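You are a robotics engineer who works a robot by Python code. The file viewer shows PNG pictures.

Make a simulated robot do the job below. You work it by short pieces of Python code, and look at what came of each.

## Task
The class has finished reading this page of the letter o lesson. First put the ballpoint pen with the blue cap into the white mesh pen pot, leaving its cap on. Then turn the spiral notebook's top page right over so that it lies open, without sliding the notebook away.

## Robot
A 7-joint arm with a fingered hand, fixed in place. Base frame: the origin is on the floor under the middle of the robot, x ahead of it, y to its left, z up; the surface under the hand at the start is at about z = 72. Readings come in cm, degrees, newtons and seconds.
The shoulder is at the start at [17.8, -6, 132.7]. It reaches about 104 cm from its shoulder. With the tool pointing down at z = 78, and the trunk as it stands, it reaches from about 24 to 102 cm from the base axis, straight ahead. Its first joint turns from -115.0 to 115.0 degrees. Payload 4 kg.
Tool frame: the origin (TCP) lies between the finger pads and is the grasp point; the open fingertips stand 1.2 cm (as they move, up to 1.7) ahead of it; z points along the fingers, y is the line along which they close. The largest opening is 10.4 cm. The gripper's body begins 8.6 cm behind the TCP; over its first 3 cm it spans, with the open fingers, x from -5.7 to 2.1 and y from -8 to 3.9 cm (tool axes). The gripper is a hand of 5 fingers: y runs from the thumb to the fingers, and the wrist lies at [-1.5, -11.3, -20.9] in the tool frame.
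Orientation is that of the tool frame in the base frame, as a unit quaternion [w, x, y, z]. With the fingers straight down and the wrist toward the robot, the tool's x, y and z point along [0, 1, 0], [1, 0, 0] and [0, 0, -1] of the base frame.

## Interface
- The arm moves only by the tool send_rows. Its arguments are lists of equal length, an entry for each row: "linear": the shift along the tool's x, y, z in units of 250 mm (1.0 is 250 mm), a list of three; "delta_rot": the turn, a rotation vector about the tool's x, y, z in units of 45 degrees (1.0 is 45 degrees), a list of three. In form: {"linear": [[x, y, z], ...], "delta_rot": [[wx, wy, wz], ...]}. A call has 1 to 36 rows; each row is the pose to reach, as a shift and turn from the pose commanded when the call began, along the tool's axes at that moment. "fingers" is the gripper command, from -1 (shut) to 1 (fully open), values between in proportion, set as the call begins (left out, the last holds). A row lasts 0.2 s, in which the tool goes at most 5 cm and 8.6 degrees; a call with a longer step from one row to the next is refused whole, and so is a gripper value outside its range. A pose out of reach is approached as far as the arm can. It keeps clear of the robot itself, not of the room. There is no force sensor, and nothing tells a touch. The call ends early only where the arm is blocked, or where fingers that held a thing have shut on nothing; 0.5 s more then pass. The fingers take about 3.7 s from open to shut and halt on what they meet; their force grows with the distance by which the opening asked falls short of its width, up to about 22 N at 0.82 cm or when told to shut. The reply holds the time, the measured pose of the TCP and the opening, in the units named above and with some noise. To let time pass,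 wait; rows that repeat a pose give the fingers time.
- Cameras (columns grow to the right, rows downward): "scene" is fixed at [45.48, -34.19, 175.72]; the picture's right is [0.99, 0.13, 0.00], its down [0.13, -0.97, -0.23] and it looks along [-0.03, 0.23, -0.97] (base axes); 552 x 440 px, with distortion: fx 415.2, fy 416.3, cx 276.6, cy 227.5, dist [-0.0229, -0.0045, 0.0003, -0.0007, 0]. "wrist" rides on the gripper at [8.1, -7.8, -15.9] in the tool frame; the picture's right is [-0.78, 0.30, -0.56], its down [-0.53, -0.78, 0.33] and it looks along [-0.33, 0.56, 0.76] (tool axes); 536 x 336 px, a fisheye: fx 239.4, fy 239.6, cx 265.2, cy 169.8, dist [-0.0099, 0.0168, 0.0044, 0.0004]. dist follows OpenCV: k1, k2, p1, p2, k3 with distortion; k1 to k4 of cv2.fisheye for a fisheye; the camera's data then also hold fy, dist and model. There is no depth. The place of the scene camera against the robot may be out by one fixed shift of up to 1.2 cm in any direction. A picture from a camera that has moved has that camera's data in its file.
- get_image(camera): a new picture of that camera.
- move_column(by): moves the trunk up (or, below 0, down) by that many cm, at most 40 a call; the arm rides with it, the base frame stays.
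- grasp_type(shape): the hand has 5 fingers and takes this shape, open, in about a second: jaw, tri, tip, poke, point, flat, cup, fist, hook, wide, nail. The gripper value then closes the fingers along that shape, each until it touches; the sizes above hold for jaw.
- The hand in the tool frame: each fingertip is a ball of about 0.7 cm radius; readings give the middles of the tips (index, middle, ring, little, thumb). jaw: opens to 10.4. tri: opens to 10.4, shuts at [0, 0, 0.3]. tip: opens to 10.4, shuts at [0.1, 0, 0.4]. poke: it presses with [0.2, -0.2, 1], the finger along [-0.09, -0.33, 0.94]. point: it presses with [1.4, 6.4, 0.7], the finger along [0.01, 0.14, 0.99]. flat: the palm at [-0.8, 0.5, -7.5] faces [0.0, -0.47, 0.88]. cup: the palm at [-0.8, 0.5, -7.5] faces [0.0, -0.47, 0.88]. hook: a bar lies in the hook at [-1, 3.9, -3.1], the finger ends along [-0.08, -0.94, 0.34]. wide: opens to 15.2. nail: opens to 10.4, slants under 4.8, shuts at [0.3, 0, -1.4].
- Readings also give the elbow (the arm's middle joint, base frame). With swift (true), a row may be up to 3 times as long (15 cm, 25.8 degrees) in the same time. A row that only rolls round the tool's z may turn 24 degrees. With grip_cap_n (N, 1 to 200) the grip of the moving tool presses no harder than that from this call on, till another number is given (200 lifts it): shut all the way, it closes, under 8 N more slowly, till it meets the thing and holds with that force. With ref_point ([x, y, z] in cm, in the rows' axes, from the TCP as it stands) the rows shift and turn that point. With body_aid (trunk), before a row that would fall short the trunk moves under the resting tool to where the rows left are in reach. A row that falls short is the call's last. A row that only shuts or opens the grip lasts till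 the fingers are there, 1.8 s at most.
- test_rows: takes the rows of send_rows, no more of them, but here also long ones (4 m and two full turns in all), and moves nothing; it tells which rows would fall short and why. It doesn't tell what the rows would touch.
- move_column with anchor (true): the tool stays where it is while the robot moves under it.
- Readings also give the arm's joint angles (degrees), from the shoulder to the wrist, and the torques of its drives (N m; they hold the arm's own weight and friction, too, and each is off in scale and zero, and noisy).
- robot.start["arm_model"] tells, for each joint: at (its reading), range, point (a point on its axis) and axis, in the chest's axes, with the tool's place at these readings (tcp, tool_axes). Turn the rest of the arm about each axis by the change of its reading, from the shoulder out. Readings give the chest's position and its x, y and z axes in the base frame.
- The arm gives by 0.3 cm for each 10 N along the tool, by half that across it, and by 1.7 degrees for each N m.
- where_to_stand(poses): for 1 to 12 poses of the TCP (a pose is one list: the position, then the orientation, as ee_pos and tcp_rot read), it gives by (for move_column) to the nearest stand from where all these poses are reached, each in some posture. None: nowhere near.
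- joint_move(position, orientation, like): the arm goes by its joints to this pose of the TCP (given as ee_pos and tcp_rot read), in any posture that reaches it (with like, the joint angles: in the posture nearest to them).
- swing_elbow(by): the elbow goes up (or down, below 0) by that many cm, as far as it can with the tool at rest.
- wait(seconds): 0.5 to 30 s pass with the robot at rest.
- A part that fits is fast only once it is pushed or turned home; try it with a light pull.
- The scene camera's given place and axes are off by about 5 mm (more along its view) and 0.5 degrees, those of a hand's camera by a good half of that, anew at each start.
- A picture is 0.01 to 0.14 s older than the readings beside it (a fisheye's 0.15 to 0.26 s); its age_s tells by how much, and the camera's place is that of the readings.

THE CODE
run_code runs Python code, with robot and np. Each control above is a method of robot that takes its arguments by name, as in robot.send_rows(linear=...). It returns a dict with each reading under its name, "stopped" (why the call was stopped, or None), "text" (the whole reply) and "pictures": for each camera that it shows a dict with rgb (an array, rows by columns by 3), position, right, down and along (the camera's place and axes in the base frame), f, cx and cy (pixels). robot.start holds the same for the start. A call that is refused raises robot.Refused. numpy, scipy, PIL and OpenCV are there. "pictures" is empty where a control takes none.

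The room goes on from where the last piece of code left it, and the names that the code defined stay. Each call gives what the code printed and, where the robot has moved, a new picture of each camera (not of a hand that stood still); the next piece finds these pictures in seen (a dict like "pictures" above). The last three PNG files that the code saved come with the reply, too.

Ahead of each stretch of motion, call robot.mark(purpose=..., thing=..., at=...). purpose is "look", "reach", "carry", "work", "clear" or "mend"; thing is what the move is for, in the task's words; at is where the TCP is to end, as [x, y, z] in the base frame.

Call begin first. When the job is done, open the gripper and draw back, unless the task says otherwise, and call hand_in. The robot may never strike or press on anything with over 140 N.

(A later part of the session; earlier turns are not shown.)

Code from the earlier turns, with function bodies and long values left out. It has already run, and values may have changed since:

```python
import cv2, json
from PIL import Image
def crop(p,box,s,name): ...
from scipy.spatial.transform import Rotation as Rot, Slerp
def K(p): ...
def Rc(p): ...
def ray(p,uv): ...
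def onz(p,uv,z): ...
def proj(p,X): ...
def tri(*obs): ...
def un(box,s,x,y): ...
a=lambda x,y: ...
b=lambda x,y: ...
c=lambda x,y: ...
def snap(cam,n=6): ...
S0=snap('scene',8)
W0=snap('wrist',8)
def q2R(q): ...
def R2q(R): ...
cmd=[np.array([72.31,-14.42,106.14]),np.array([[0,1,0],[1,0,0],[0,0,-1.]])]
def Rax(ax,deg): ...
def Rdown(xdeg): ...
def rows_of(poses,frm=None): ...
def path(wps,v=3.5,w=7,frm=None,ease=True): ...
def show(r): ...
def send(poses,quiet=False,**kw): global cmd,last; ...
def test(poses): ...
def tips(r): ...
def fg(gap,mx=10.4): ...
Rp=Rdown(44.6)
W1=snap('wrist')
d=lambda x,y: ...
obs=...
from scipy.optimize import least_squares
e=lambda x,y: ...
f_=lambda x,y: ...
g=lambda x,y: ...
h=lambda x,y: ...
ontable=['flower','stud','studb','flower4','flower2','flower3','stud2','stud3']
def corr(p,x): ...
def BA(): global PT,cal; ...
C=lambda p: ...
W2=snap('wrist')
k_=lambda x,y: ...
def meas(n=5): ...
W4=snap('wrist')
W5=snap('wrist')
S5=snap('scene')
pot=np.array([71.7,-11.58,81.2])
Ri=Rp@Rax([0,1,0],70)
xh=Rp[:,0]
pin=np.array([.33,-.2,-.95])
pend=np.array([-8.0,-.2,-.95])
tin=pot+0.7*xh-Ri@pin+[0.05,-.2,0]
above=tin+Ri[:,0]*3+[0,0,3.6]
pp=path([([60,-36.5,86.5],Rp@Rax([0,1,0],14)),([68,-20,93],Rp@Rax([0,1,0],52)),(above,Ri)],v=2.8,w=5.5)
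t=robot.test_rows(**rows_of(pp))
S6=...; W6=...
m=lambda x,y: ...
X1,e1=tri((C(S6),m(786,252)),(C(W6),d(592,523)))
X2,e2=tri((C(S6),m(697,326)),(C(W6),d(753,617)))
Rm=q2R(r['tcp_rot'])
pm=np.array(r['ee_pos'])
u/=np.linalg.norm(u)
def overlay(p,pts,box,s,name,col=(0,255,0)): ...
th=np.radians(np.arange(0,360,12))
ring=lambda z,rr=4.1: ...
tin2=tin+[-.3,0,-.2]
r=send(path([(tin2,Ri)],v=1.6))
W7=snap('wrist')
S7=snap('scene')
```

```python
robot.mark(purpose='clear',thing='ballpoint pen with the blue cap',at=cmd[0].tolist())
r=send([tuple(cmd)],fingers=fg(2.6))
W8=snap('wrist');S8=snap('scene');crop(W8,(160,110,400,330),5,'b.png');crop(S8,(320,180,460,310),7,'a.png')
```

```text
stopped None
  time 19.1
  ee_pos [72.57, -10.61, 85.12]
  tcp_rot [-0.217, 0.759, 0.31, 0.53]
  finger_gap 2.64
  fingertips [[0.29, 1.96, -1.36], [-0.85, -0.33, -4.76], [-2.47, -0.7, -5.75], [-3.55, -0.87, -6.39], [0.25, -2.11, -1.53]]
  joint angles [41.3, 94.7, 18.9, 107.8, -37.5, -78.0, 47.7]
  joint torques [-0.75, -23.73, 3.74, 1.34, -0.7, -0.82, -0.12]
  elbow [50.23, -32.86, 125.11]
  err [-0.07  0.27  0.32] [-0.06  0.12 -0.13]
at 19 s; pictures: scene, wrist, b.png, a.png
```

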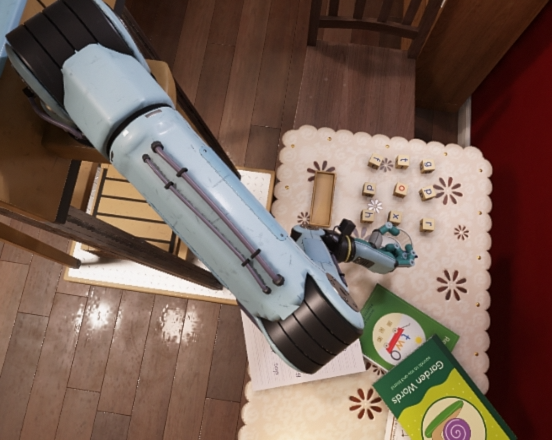

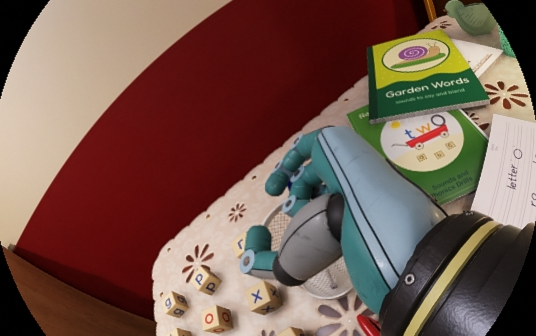

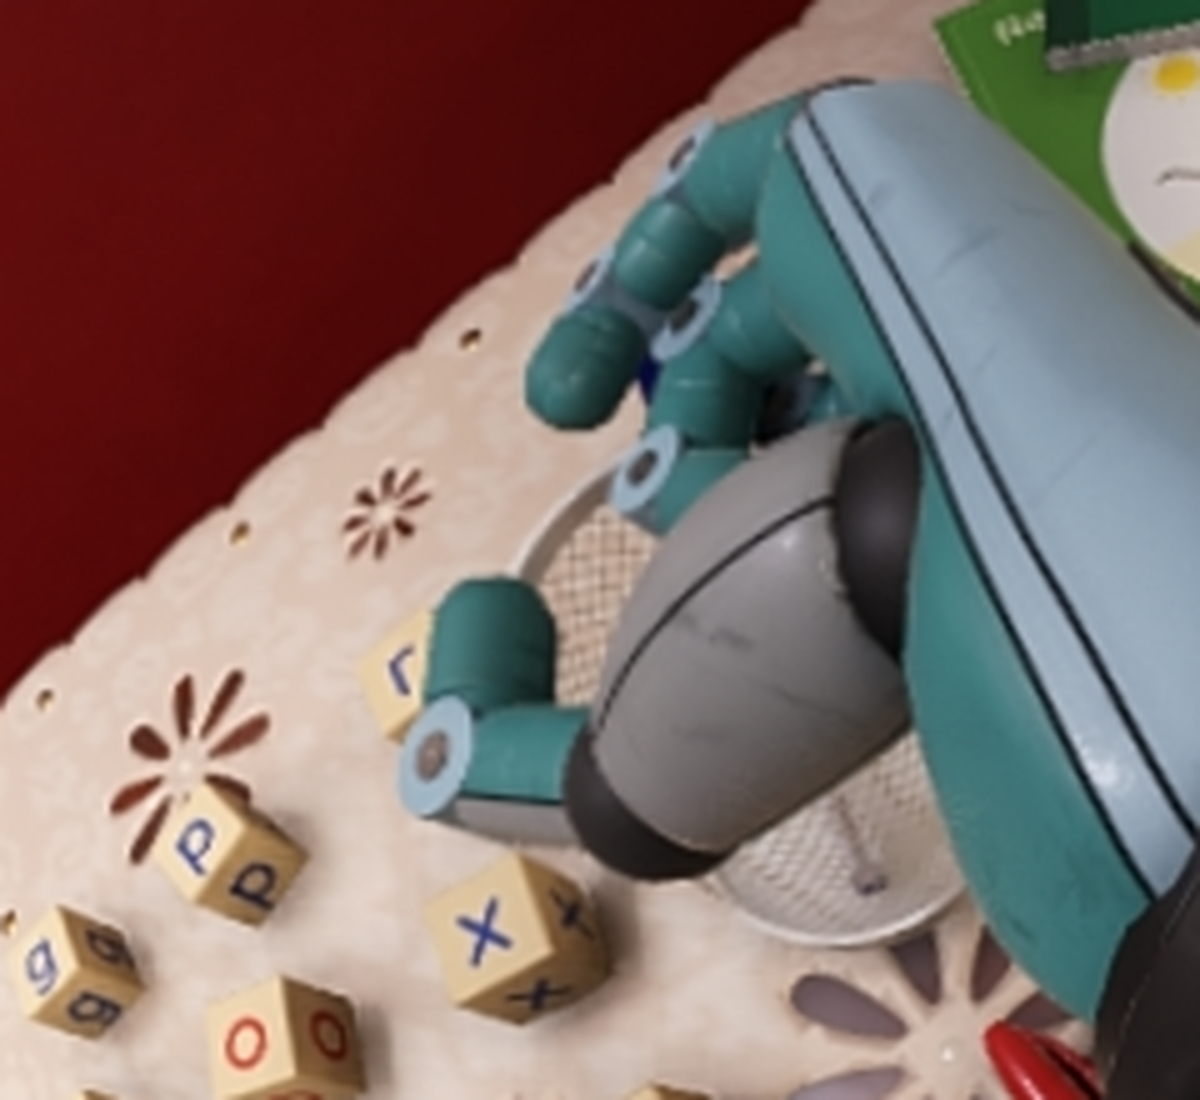

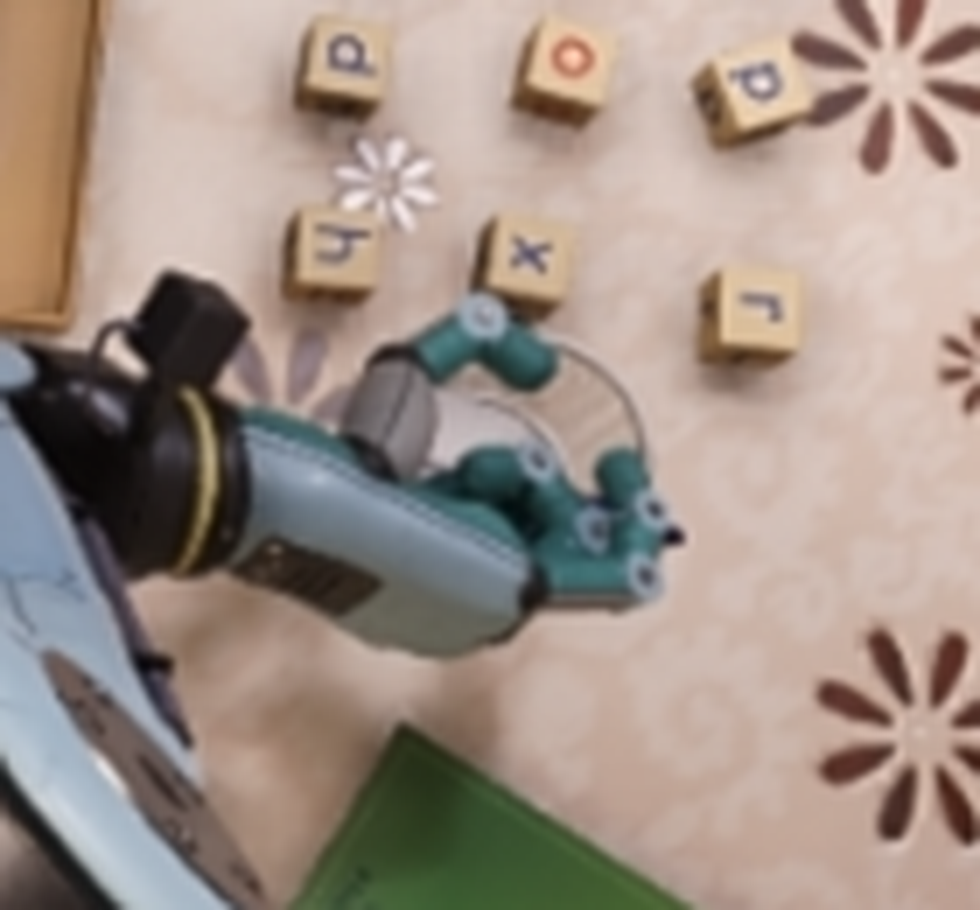

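```python
crop(W5,(0,90,340,336),4,'a.png');crop(W6,(440,90,536,230),8,'b.png');crop(W8,(440,90,536,230),8,'c.png')
```

```text
at 19 s; pictures: a.png, b.png, c.png
```

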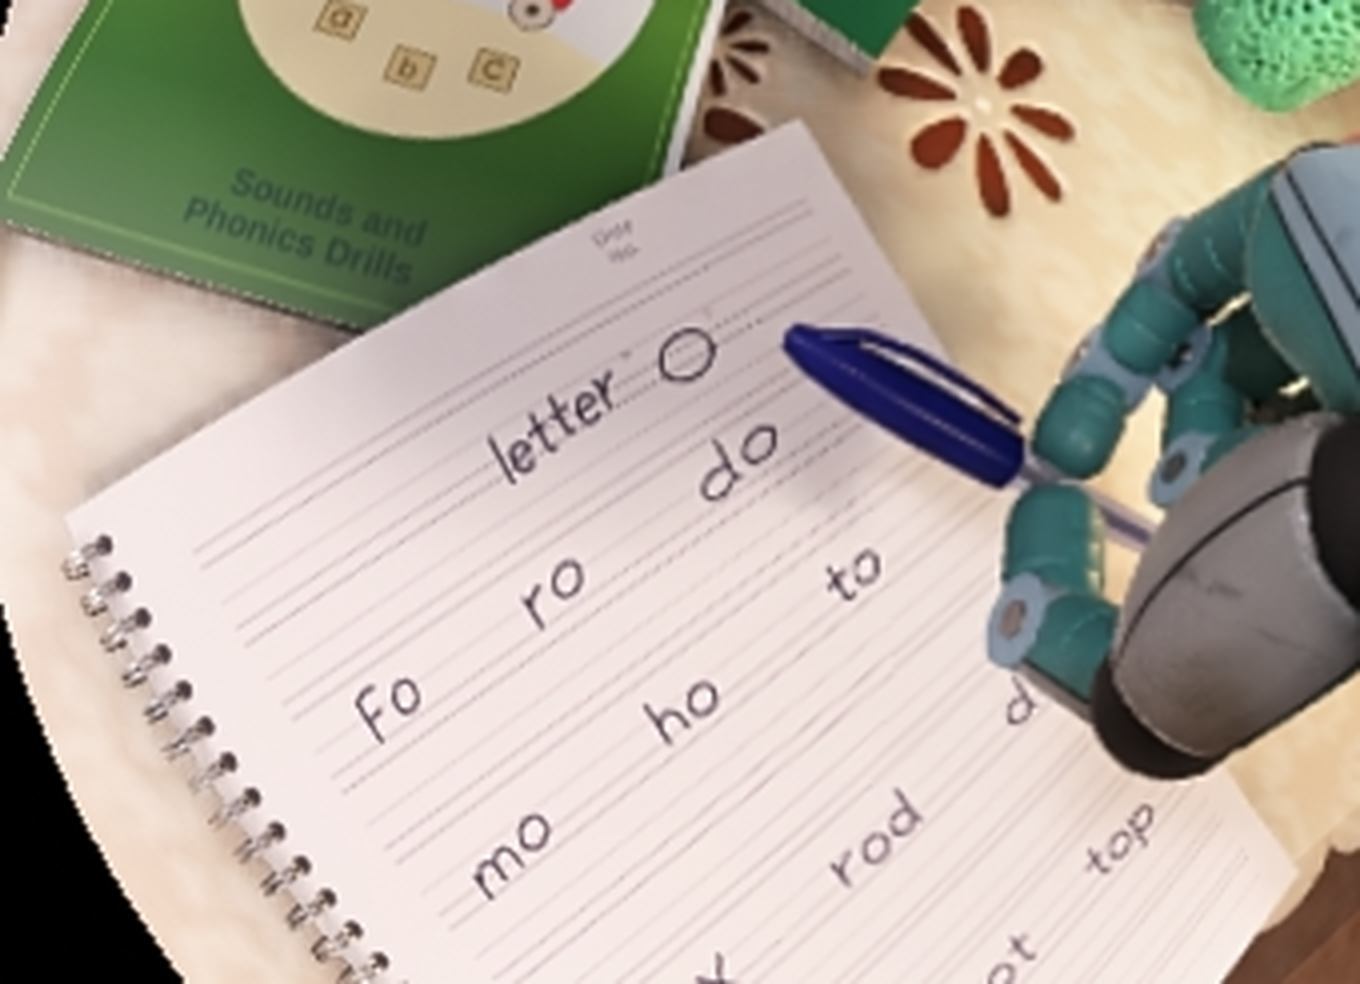

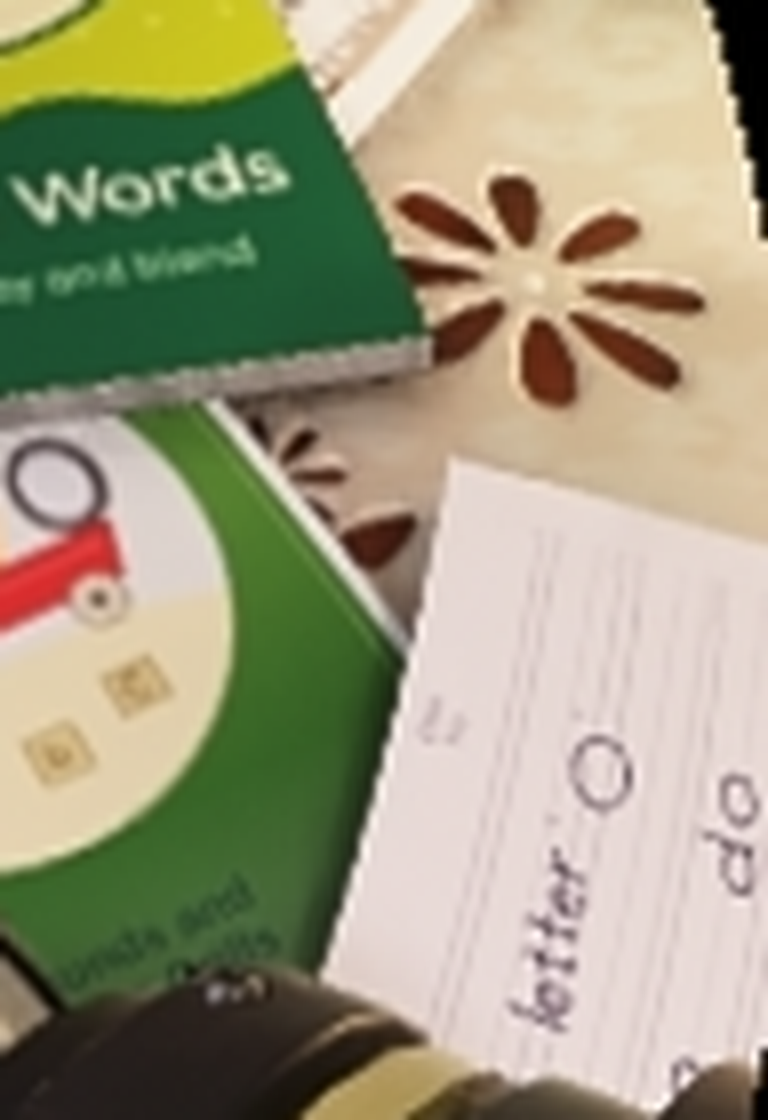

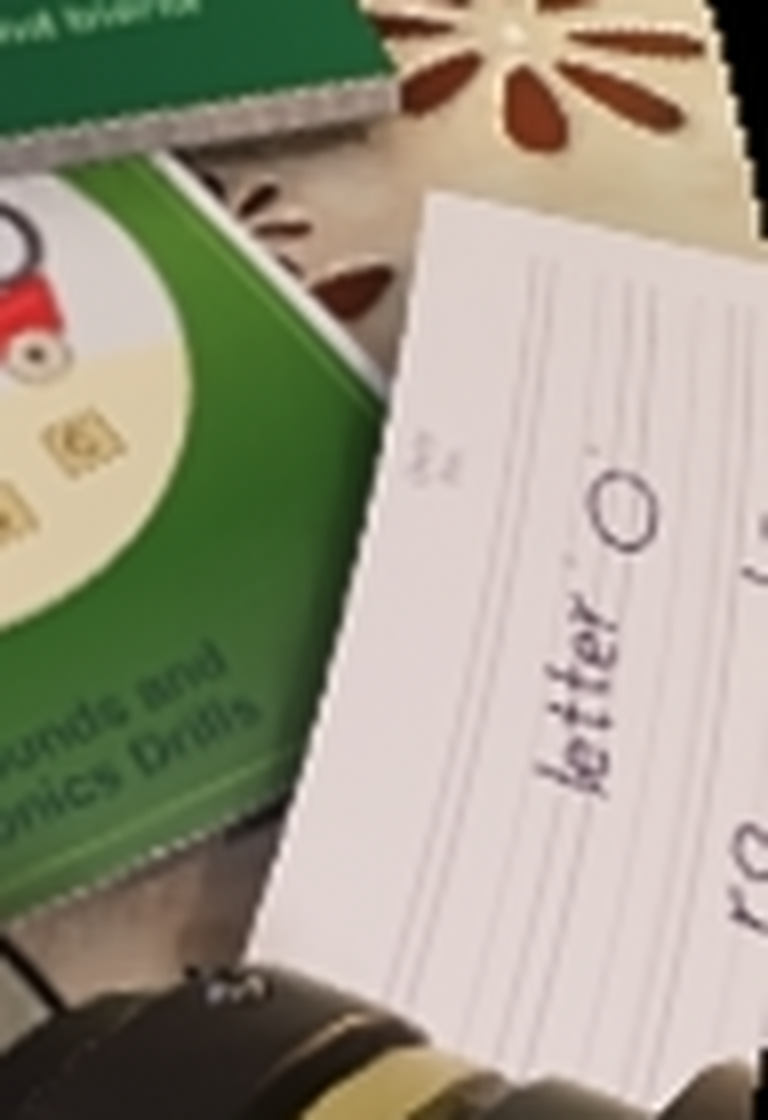

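```python
n5=lambda x,y:un((0,90),4,x,y); n6=lambda x,y:un((440,90),8,x,y)
for n,uv in dict(flower4=n5(982,104),c1=n5(63,515),c2=n5(802,118),o=n5(688,354),c3=n5(1300,873),ro=n5(568,577),ho=n5(703,696),mo=n5(535,830),fo=n5(406,693)).items(): obs[n].append((W5,uv))
for n,uv in dict(flower4=n6(533,282),c2=n6(451,457),o=n6(602,773)).items(): obs[n].append((W6,uv))
for n,uv in dict(flower4=n6(516,35),c2=n6(427,189),o=n6(624,511)).items(): obs[n].append((W8,uv))
obs['gw']=[(W1,d(590,414)),(W2,d(690,272)),(W6,n6(430,335)),(W8,n6(396,75)),(S0,a(886,750))]
obs['l1']=[(W5,n5(808,198)),(W2,d(638,378)),(W8,n6(535,256)),(W6,n6(543,527))]
obs['no']=[(W5,n5(622,254)),(W2,d(488,417)),(W8,n6(452,467)),(W6,n6(456,731))]
BA()
c1=PT['c1'].copy(); 
vv=PT['c2']-PT['c3'];vv[2]=0;vv/=np.linalg.norm(vv);uu=np.array([vv[1],-vv[0],0]);print(uu,vv)
def nb(X): X=np.array(X); return np.array([(X-c1)@uu,(X-c1)@vv,X[2]])
for n in ['c2','c3','l1','no','o','gw']: print(n,nb(PT[n]))
def onplane(p,uv,X0,n): o,dd=ray(C(p),uv); return o+dd*((X0-o)@n)/(dd@n)
for xy in [(200,432),(365,333),(520,252),(600,210),(680,173),(740,146),(802,118)]: print('far edge flat',nb(onz(C(W5),n5(*xy),c1[2])))
for xy in [(250,950),(297,800),(345,610),(385,410),(403,310),(427,189)]: print('far edge W8',nb(onz(C(W8),n6(*xy),c1[2])),nb(onplane(W8,n6(*xy),c1,vv)))
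for xy in [(802,118),(835,172),(870,228),(905,283),(945,343),(1232,778),(1300,873)]: print('free edge',nb(onz(C(W5),n5(*xy),c1[2])))
print('green pot',onz(C(W2),d(935,280),72),onz(C(W2),d(990,328),72),'vase',onz(C(W2),d(1032,370),72),onz(C(W2),d(1130,450),72))
for xy in [(160,460),(242,467),(262,252),(185,245)]: print('tray',onz(C(S0),b(*xy),74),nb(onz(C(S0),b(*xy),74)))
print('pot',nb(pot),'red',nb(PT['redend']),nb([64.6,-10.9,72.5]))
```

```text
cal [ 0.34 -0.45 -0.93  0.06  0.3  -0.44  0.23 -0.    0.17 -0.18 -0.06 -0.03] z [71.87 73.38] [0.17 0.16] rms 1.150735062397247
flower [ 88.92 -17.91  71.82] [0.18 0.11 0.19]
stud [ 95.65 -21.84  72.06] [0.2  0.13 0.19]
studb [ 95.63 -33.89  72.06] [0.2  0.15 0.19]
flower4 [ 69.78 -48.85  71.96] [0.1  0.18 0.16]
c1 [ 62.69 -22.15  73.4 ] [0.09 0.09 0.16]
c2 [ 68.73 -41.37  73.89] [0.1  0.14 0.17]
o [ 63.15 -36.88  73.44] [0.08 0.12 0.16]
cap [ 61.69 -37.12  74.26] [0.09 0.14 0.27]
green [ 70.01 -20.13  72.8 ] [0.13 0.1  0.26]
green2 [ 90.97 -30.25  72.87] [0.22 0.14 0.25]
capbase [ 58.39 -40.27  74.44] [0.07 0.15 0.26]
c3 [ 42.94 -49.28  73.16] [0.1  0.16 0.18]
fox [ 49.29 -31.52  73.37] [0.08 0.11 0.18]
ro [ 59.05 -32.78  73.38] [0.07 0.1  0.18]
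top [ 47.87 -43.56  73.35] [0.08 0.15 0.17]
flower2 [65.05 -9.89 71.85] [0.13 0.1  0.2 ]
flower3 [67.96  0.1  71.87] [0.15 0.1  0.2 ]
stud2 [95.55 14.06 72.07] [0.23 0.15 0.2 ]
stud3 [44.25  1.89 72.07] [0.13 0.1  0.2 ]
redend [ 50.15 -11.56  72.57] [0.13 0.1  0.41]
ho [ 55.74 -34.82  73.37] [0.07 0.11 0.18]
mo [ 54.21 -30.23  73.38] [0.07 0.09 0.18]
fo [ 57.64 -28.62  73.38] [0.07 0.09 0.18]
gw [ 70.69 -44.37  73.51] [0.1  0.16 0.17]
l1 [ 66.54 -41.07  73.58] [0.1  0.16 0.21]
no [ 65.82 -35.92  73.59] [0.09 0.12 0.19]
[ 0.29 -0.96  0.  ] [0.96 0.29 0.  ]
c2 [20.15  0.14 73.89]
c3 [ 20.15 -26.83  73.16]
l1 [19.22 -1.86 73.58]
no [14.09 -1.04 73.59]
o [14.22 -3.88 73.44]
gw [23.6   1.13 73.51]
far edge flat [ 3.65  0.13 73.4 ]
far edge flat [ 7.97  0.24 73.4 ]
far edge flat [12.08  0.26 73.4 ]
far edge flat [14.34  0.33 73.4 ]
far edge flat [16.7   0.33 73.4 ]
far edge flat [18.59  0.35 73.4 ]
far edge flat [20.7   0.39 73.4 ]
far edge W8 [ 5.24 -0.06 73.4 ] [ 5.83  0.   72.38]
far edge W8 [ 7.71 -0.02 73.4 ] [ 7.96 -0.   73.04]
far edge W8 [11.15  0.07 73.4 ] [10.23 -0.   74.52]
far edge W8 [15.29  0.19 73.4 ] [12.55  0.   76.16]
far edge W8 [17.63  0.23 73.4 ] [14.14  0.   76.62]
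far edge W8 [20.79  0.17 73.4 ] [17.7   0.   75.94]
free edge [20.7   0.39 73.4 ]
free edge [20.67 -1.4  73.4 ]
free edge [20.65 -3.21 73.4 ]
free edge [20.64 -4.96 73.4 ]
free edge [20.66 -6.87 73.4 ]
free edge [ 20.29 -22.04  73.4 ]
free edge [ 20.24 -26.52  73.4 ]
green pot [ 71.92 -60.75  72.  ] [ 69.   -63.84  72.  ] vase [ 66.32 -66.26  72.  ] [ 60.36 -74.52  72.  ]
tray [51.4  -7.96 74.  ] [-16.88  -6.64  74.  ]
tray [56.63 -7.69 74.  ] [-15.6   -1.56  74.  ]
tray [56.39  6.91 74.  ] [-29.63   2.49  74.  ]
tray [51.31  6.68 74.  ] [-30.9   -2.43  74.  ]
pot [-7.46 11.71 81.2 ] red [-13.79  -8.89  72.57] [-10.19   5.12  72.5 ]
at 19 s; pictures: none, as the robot has not moved
```

```python
obs['fox'].append((W2,None)); obs['fox'].pop()
obs['top'].append((W5,n5(1124,838)))
obs['rod']=[(W1,e(320,880)),(W2,d(697,910)),(W5,n5(876,843))]
obs['to']=[(W1,e(317,581)),(W2,k_(420,696)),(W5,n5(866,565))]
obs['hole1']=[(W1,g(134,240)),(W2,d(44,655)),(W5,n5(103,545)),(W0,f_(189,228)),(S0,a(720,178))]
def BA():
    global cal,PT
    names=list(obs); pics=[]
    for n in names:
        for p,uv in obs[n]:
            if not any(p is q for q in pics): pics.append(p)
    idx=lambda p:[i for i,q in enumerate(pics) if q is p][0]
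    O=[[(i,uv) for i,n in enumerate(names) for p,uv in obs[n] if p is q] for q in pics]
    N=len(names)
    x0=np.r_[np.zeros(12),72,np.concatenate([PT[n] if n in PT else onz(*obs[n][-1],73) for n in names]),np.zeros(6*len(pics))]
    def res(x):
        r=list(x[:12]/np.r_[[.8]*3,[.5]*3,[.25]*3,[.3]*3]); X=x[13:13+3*N].reshape(-1,3); E=x[13+3*N:].reshape(-1,6)
        r+=list((E/np.r_[[.03]*3,[.08]*3]).ravel())
        for q,o,ee in zip(pics,O,E):
            r+=list(((proj(corr(q,x[:12]+np.r_[ee,ee]),X[[i for i,_ in o]])-np.array([uv for _,uv in o]))/.4).ravel())
        for i,n in enumerate(names):
            if n in ontable: r.append((X[i,2]-x[12]-(.2 if 'stud' in n else 0))/.1)
        return np.array(r)
    s=least_squares(res,x0,loss='soft_l1'); cal=s.x[:12]; sd=np.sqrt(np.diag(np.linalg.inv(s.jac.T@s.jac)))
    print('cal',cal,'z',s.x[12],sd[12],'rms',np.sqrt(np.mean(s.fun**2)))
    PT={n:s.x[13+3*i:16+3*i] for i,n in enumerate(names)}
    for i,n in enumerate(names): print(n,PT[n],nb(PT[n]),sd[15+3*i].round(2),np.array([np.linalg.norm(proj(C(p),PT[n])[0]-uv) for p,uv in obs[n]]).round(1))
BA()
```

```text
cal [ 0.29 -0.51 -0.71  0.1   0.32 -0.39  0.11  0.06  0.05 -0.17 -0.01  0.02] z 71.98603168254031 0.229233358958243 rms 0.7301167947334366
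flower [ 88.82 -17.85  71.91] [ 3.54 26.24 71.91] 0.25 [0.3 0.4 0.4]
stud [ 95.51 -21.78  72.18] [ 9.27 31.49 72.18] 0.24 [0.  0.3 0.3]
studb [ 95.48 -33.79  72.19] [20.74 27.93 72.19] 0.24 [0.6 0.2 0.5]
flower4 [ 69.66 -48.59  72.1 ] [27.32 -1.09 72.1 ] 0.21 [0.1 0.8 0.4 0.7 1.8 0.4 1.1]
c1 [ 62.58 -22.05  73.65] [-0.12 -0.08 73.65] 0.24 [0.7 0.2 0.7 0.8 2.4]
c2 [ 68.59 -41.12  74.04] [19.87  0.08 74.04] 0.22 [0.2 0.4 0.7 0.6 2.1 0.9 0.4]
o [ 63.02 -36.6   73.74] [13.91 -3.92 73.74] 0.22 [0.2 0.2 0.4 0.8 2.5 0.9 0.9]
cap [ 61.64 -36.92  74.49] [13.82 -5.33 74.49] 0.29 [0.4 0.2 0.4 0.7]
green [ 69.95 -20.04  72.93] [ 0.11  7.56 72.93] 0.34 [0.5 0.6 1. ]
green2 [ 90.76 -30.14  73.09] [15.87 24.5  73.09] 0.29 [0.6 0.6 0.5]
capbase [ 58.37 -40.09  74.57] [15.89 -9.39 74.57] 0.28 [0.2 0.1 0.9]
c3 [ 42.95 -48.95  73.29] [ 19.84 -26.73  73.29] 0.24 [1.1 1.  0.9 2.3]
fox [ 49.18 -31.39  72.92] [  4.88 -15.63  72.92] 0.43 [0.2 0.3]
ro [ 58.96 -32.55  73.85] [ 8.85 -6.61 73.85] 0.74 [0.5 0.4 0.4 1.8]
top [ 47.67 -43.66  73.01] [ 16.17 -20.67  73.01] 0.34 [0.2 0.6 1.6]
flower2 [64.97 -9.79 71.97] [-11.15   5.8   71.97] 0.25 [0.4 0.2]
flower3 [67.88  0.17 71.99] [-19.82  11.5   71.99] 0.25 [0.2 0.1]
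stud2 [95.44 14.09 72.18] [-25.05  41.93  72.18] 0.25 [0.1 0.2]
stud3 [44.23  1.98 72.19] [-28.48 -10.58  72.19] 0.25 [0.  0.2]
redend [ 50.11 -11.44  72.73] [-13.92  -8.89  72.73] 0.38 [0.1 0.1]
ho [ 55.65 -34.7   73.06] [  9.94 -10.41  73.06] 0.85 [0.1 0.4 1.4]
mo [ 54.23 -30.04  73.82] [  5.07 -10.41  73.82] 0.81 [0.2 0.7 1.8]
fo [ 57.59 -28.49  74.05] [ 4.57 -6.73 74.05] 1.21 [0.7 0.5 2. ]
gw [ 70.54 -44.15  73.7 ] [23.34  1.06 73.7 ] 0.24 [1.4 1.1 0.4 0.7 0.5]
l1 [ 66.32 -40.67  73.92] [18.78 -1.95 73.92] 0.25 [2.4 1.2 0.8 0.7]
no [ 65.65 -35.64  73.85] [13.77 -1.13 73.85] 0.25 [2.2 0.9 1.  0.9]
rod [ 51.06 -37.    73.53] [ 10.79 -15.48  73.53] 0.44 [0.3 1.  2. ]
to [ 57.22 -39.43  73.32] [ 14.92 -10.3   73.32] 0.44 [0.2 0.8 2. ]
hole1 [ 61.82 -22.87  73.78] [ 0.43 -1.04 73.78] 0.23 [0.4 0.6 2.2 0.1 0.3]
at 19 s; pictures: none, as the robot has not moved
```

```python
for n,w1,w2 in [('daisyL',(941,190),(1117,42)),('daisyR',(1090,240),(1297,100)),('daisy3',(1064,294),(1252,168)),('daisy4',(1048,343),(1233,224)),('grey',(1010,255),(1210,120)),('leaf',(1007,358),(1195,240)),('potrimL',(897,250),(1060,108)),('potrimR',(995,365),(1168,250)),('vaseL',(1143,266),(1342,148)),('vaseR',(1238,450),(1445,350))]:
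    X,er=tri((C(W1),d(*w1)),(C(W2),d(*w2)));print(n,X,nb(X),er)
def NB(u,v,z): X=c1+u*uu+v*vv; X[2]=z; return X
yaw=np.degrees(np.arctan2(vv[1],vv[0]))
def Rg(a): return Rdown(yaw)@Rax([1,0,0],a)
pp=path([(cmd[0]+[-.5,-.3,6],Ri),(NB(8,-5,93),Slerp([0,1],Rot.from_matrix([Ri,Rg(55)]))(.6).as_matrix()),(NB(24,-10,82),Rg(55))])
test(pp+[(NB(20,-10,74),Rg(55)),(NB(14,-10,86),Rg(30)),(NB(0,-10,92),Rg(0)),(NB(-14,-10,84),Rg(-35))])
```

```text
daisyL [ 75.91 -60.27  87.28] [40.33  1.47 87.28] [0.1, 0.1]
daisyR [ 69.7  -62.56  92.41] [40.69 -5.14 92.41] [0.08, 0.08]
daisy3 [ 68.89 -64.81  88.75] [42.61 -6.58 88.75] [0.01, 0.01]
daisy4 [ 67.09 -64.93  86.48] [42.19 -8.33 86.48] [0.02, 0.02]
grey [ 70.8  -61.26  88.62] [39.77 -3.71 88.62] [0.25, 0.25]
leaf [ 66.94 -62.99  84.78] [40.3  -7.9  84.78] [0.08, 0.08]
potrimL [ 74.72 -59.88  83.2 ] [39.6   0.45 83.2 ] [0.02, 0.02]
potrimR [ 67.49 -64.4   83.  ] [41.8  -7.79 83.  ] [0.04, 0.04]
vaseL [ 68.14 -66.47  93.07] [43.97 -7.77 93.07] [0.21, 0.21]
vaseR [ 57.7  -68.47  92.96] [ 42.83 -18.35  92.96] [0.04, 0.04]
every row is in reach
fingertips at the last pose, as now bent (base frame): [[49.4, -12.3, 86.5], [47.2, -8.9, 87.9], [45.5, -8.7, 88.5], [44.2, -8.4, 88.9], [48.4, -9.0, 84.2]]
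at 19 s; pictures: scene, wrist
```

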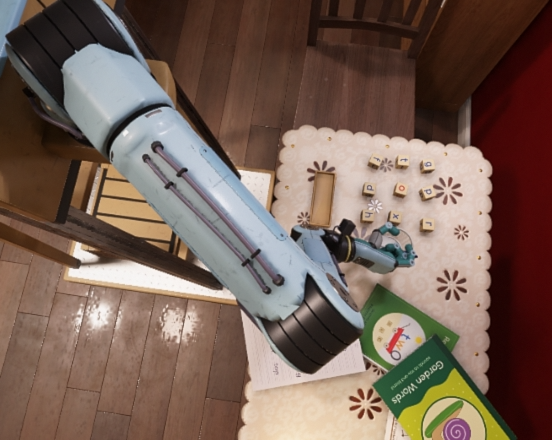

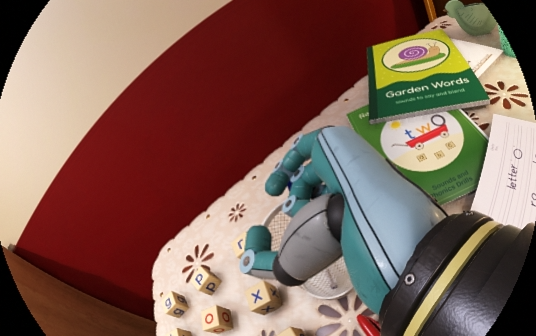

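```python
robot.mark(purpose='clear',thing='white mesh pen pot',at=(cmd[0]+[-.5,-.3,6]).tolist())
pp=path([(cmd[0]+[-.5,-.3,6],Ri),(NB(7,-2,93),Slerp([0,1],Rot.from_matrix([Ri,Rg(48)]))(.55).as_matrix()),(NB(21,-8,82),Rg(48))],v=3.2,w=6.5)
print(len(pp))
r=send(pp[:3],quiet=True)
robot.mark(purpose='reach',thing="spiral notebook's top page",at=NB(19.5,-8,75.5).tolist())
r=send(pp[3:])
W9=snap('wrist');S9=snap('scene');crop(W9,(0,0,536,336),3,'b.png');crop(S9,(220,180,460,430),4,'a.png')
```

```text
16
  err [-0.05  0.36  0.32] [0.15 0.08 0.05]
  stopped None
  time 23.5
  ee_pos [61.13, -44.41, 82.19]
  tcp_rot [-0.404, 0.903, 0.134, -0.058]
  finger_gap 2.61
  fingertips [[0.21, 2.13, -1.37], [-0.85, -0.33, -4.76], [-2.55, -0.71, -5.54], [-3.68, -0.96, -6.23], [0.25, -2.11, -1.53]]
  joint angles [68.7, 88.3, 39.3, 71.1, -53.0, 49.2, 55.3]
  joint torques [-1.0, -29.16, 5.7, -3.53, -0.05, 0.31, 0.07]
  elbow [35.69, -44.97, 130.77]
  err [-0.07  0.16  0.19] [ 0.23 -0.14 -0.25]
at 24 s; pictures: scene, wrist, b.png, a.png
```

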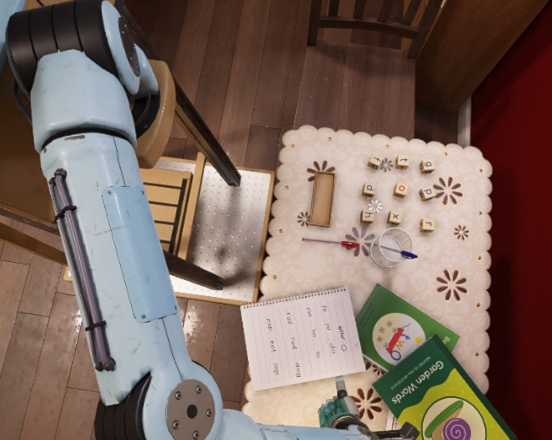

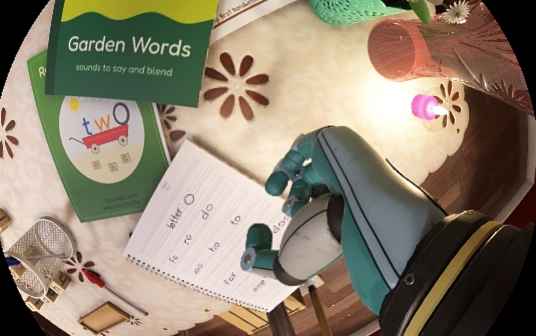

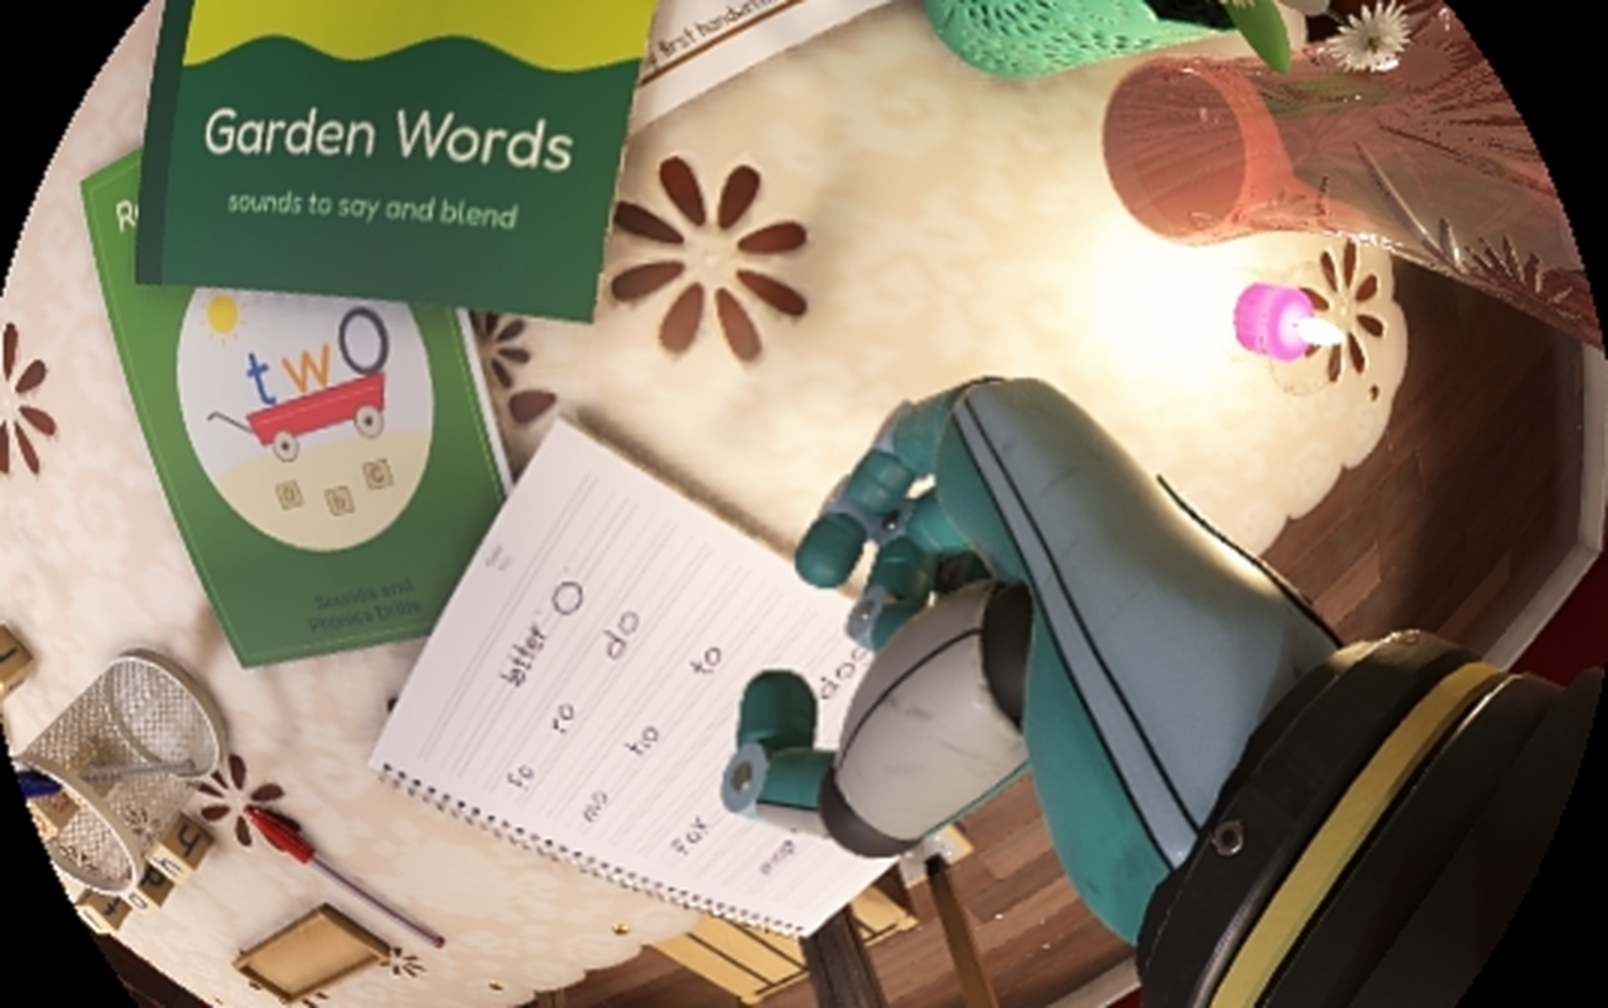

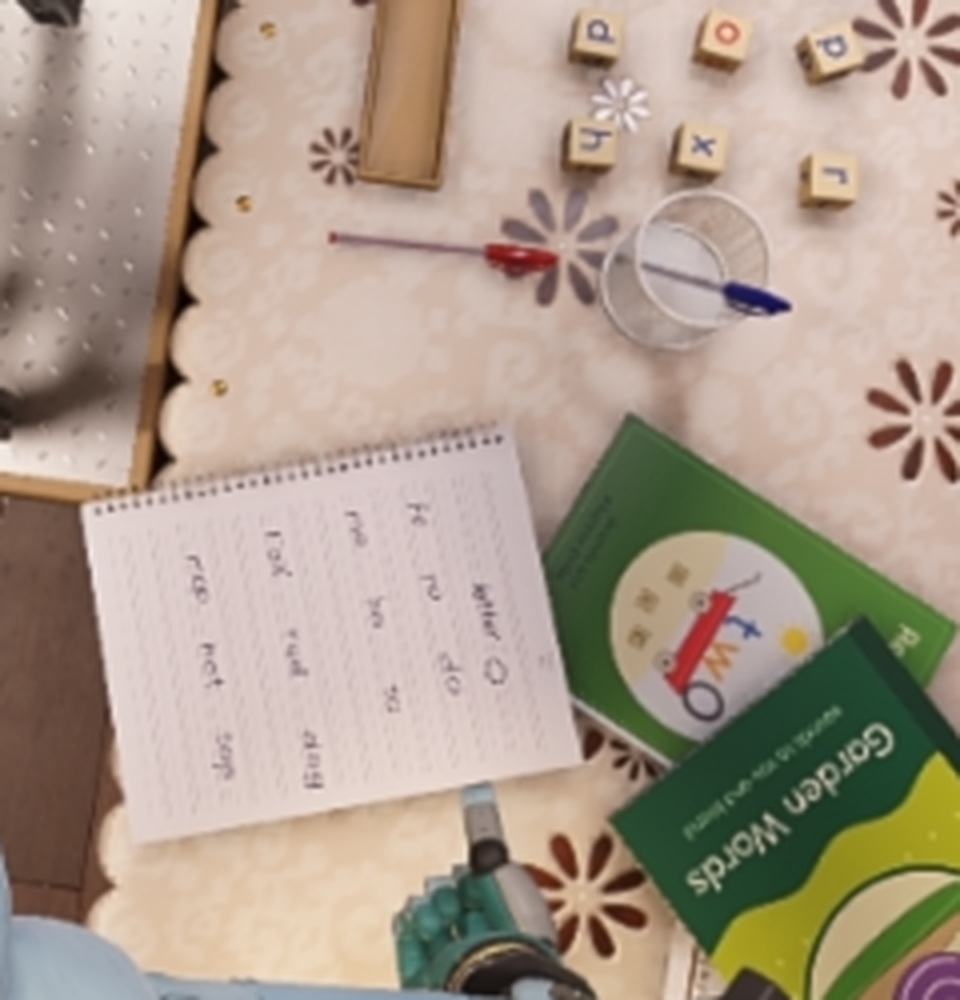

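```python
crop(W9,(160,120,300,230),9,'a.png')
for n,uv in dict(flower4=d(709,260),c1=d(368,763),c2=d(560,418),o=d(567,598),ro=d(566,709),ho=d(650,733),mo=d(601,796),fo=d(527,771),to=d(712,654),no=d(504,564),l1=d(589,472),gw=d(591,322),green=d(245,668),green2=d(82,184),hole1=d(388,769),flower2=d(238,801),redend=d(440,941),fox=d(690,837)).items(): obs[n].append((W9,uv))
s9=lambda x,y:un((220,180),4,x,y)
obs['c4']=[(S0,a(92,278)),(W9,d(808,938))]
obs['do']=[(W5,n5(760,438)),(W9,d(628,621)),(S9,s9(454,687)),(W6,n6(740,800))]
for n,uv in dict(to=s9(393,706),ho=s9(377,621),mo=s9(357,540),fo=s9(421,520)).items(): obs[n].append((S9,uv))
BA()
print('candle',nb(onz(C(W9),d(1262,318),72)))
```

```text
cal [ 0.24 -0.43 -0.88  0.07  0.36 -0.45  0.19 -0.01  0.14 -0.21 -0.03 -0.03] z 71.85246305222914 0.12655541672505527 rms 0.7221660354401015
flower [ 88.96 -17.93  71.78] [ 3.67 26.35 71.78] 0.16 [0.4 0.3 0.5]
stud [ 95.68 -21.87  72.05] [ 9.4  31.62 72.05] 0.14 [0.2 0.3 0.4]
studb [ 95.65 -33.92  72.06] [20.91 28.06 72.06] 0.15 [0.4 0.2 0.5]
flower4 [ 69.79 -48.82  71.94] [27.58 -1.03 71.94] 0.1 [0.1 0.9 0.5 0.6 1.7 0.5 1.1 0.3]
c1 [ 62.64 -22.15  73.54] [-0.01 -0.05 73.54] 0.13 [0.6 0.4 0.9 0.7 2.3 0.3]
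c2 [ 68.7  -41.31  73.91] [20.09  0.13 73.91] 0.09 [0.4 0.3 0.9 0.6 2.  1.  0.4 0.3]
o [ 63.09 -36.73  73.68] [14.06 -3.89 73.68] 0.1 [0.2 0.1 0.3 0.8 2.4 1.  0.7 0.4]
cap [ 61.72 -37.08  74.36] [14.   -5.31 74.36] 0.23 [0.3 0.3 0.7 0.6]
green [ 70.03 -20.13  72.74] [ 0.23  7.6  72.74] 0.15 [0.6 0.8 1.1 0.3]
green2 [ 91.04 -30.31  72.74] [16.11 24.71 72.74] 0.15 [0.4 0.5 0.9 0.2]
capbase [ 58.43 -40.26  74.47] [16.07 -9.38 74.47] 0.22 [0.4 0.3 0.8]
c3 [ 42.99 -49.12  73.25] [ 20.01 -26.74  73.25] 0.21 [1.3 1.1 1.  2.2]
fox [ 49.23 -31.55  73.13] [  5.04 -15.62  73.13] 0.16 [0.2 0.6 0.4]
ro [ 59.04 -32.72  73.4 ] [ 9.04 -6.59 73.4 ] 0.12 [0.3 0.4 0.4 1.6 0.3]
top [ 47.7  -43.83  72.95] [ 16.33 -20.69  72.95] 0.3 [0.3 0.5 1.6]
flower2 [65.1  -9.86 71.85] [-11.04   5.9   71.85] 0.14 [0.5 0.1 0.4]
flower3 [67.96  0.12 71.85] [-19.74  11.57  71.85] 0.16 [0.2 0.2]
stud2 [95.57 14.08 72.05] [-25.    42.05  72.05] 0.16 [0.2 0.2]
stud3 [44.25  1.92 72.05] [-28.42 -10.58  72.05] 0.16 [0.1 0.1]
redend [ 50.14 -11.53  72.33] [-13.83  -8.89  72.33] 0.18 [0.2 0.5 0.4]
ho [ 55.74 -34.75  73.37] [ 10.01 -10.34  73.37] 0.12 [0.5 0.5 1.4 0.4 0.2]
mo [ 54.16 -30.16  73.19] [  5.16 -10.5   73.19] 0.14 [0.1 0.7 1.7 0.2 0.8]
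fo [ 57.63 -28.57  73.44] [ 4.66 -6.72 73.44] 0.14 [0.8 0.5 1.9 0.5 0.4]
gw [ 70.64 -44.29  73.62] [23.5   1.11 73.62] 0.09 [1.1 1.1 0.5 0.6 0.4 0.2]
l1 [ 66.44 -40.85  73.79] [18.98 -1.9  73.79] 0.09 [2.3 1.2 0.9 0.6 0.5]
no [ 65.73 -35.77  73.78] [13.92 -1.09 73.78] 0.1 [2.1 1.  1.  0.9 0.5]
rod [ 51.08 -37.15  73.46] [ 10.95 -15.49  73.46] 0.4 [0.1 1.  1.9]
to [ 57.28 -39.52  73.37] [ 15.03 -10.27  73.37] 0.11 [0.2 1.  1.9 0.6 0.1]
hole1 [ 61.87 -22.97  73.72] [ 0.55 -1.03 73.72] 0.13 [0.6 0.7 2.1 0.2 0.3 0.3]
c4 [ 36.88 -30.48  72.84] [  0.4  -27.12  72.84] 0.18 [0.3 0.3]
do [ 60.78 -37.9   73.57] [14.5  -6.44 73.57] 0.11 [2.5 0.2 0.3 1.2]
candle [ 42.67 -22.23  72.  ]
at 24 s; pictures: a.png
```

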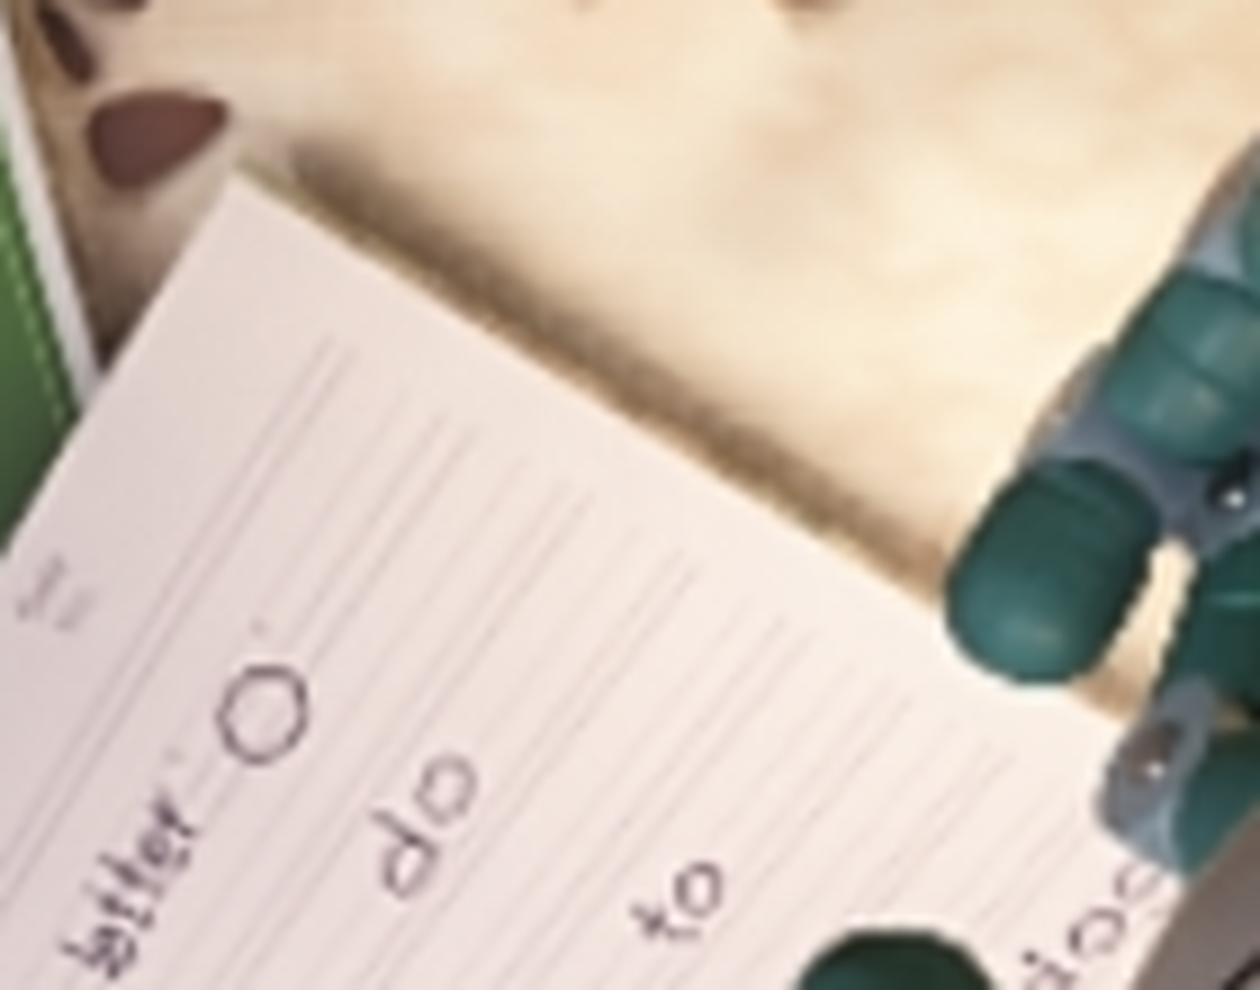

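```python
names=['c1','o','fox','ro','ho','mo','fo','no','to','c4','do','l1']
Q=np.array([nb(PT[n]) for n in names]); pl=np.linalg.lstsq(np.c_[Q[:,:2],np.ones(len(Q))],Q[:,2],rcond=None)[0]; print(pl.tolist(),(Q[:,2]-np.c_[Q[:,:2],np.ones(len(Q))]@pl))
zp=lambda u,v:pl[0]*u+pl[1]*v+pl[2]
def rect(p,ur=(10,23),vr=(-29,2),s=36,gain=True):
    U,V=np.meshgrid(np.arange(ur[0],ur[1],1/s),np.arange(vr[1],vr[0],-1/s))
    X=c1+U[...,None]*uu+V[...,None]*vv; X[...,2]=zp(U,V)
    uv=proj(C(p),X).reshape(U.shape+(2,)).astype(np.float32)
    im=cv2.remap(p['rgb'],uv[...,0],uv[...,1],cv2.INTER_CUBIC)
    if gain: im=np.clip((im.astype(float)-110)*1.8,0,255).astype(np.uint8)
    for v in np.arange(-27,1,1): cv2.circle(im,(int((20.1-ur[0])*s),int((vr[1]-v)*s)),1,(0,160,0),-1)
    for u in np.arange(0,21,1):
        for v in (0,-27): cv2.circle(im,(int((u-ur[0])*s),int((vr[1]-v)*s)),1,(0,160,0),-1)
    return im
Image.fromarray(np.hstack([rect(p) for p in (S9,W1,W2)])).save('a.png')
Image.fromarray(np.hstack([rect(p) for p in (W4,W5,W9)])).save('b.png')
```

```text
[0.015106167412494972, 0.028732864168926397, 73.5259835310451] [ 0.01  0.05 -0.02 -0.07 -0.01 -0.11  0.03  0.07 -0.09  0.08  0.01  0.03]
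at 24 s; pictures: a.png, b.png
```

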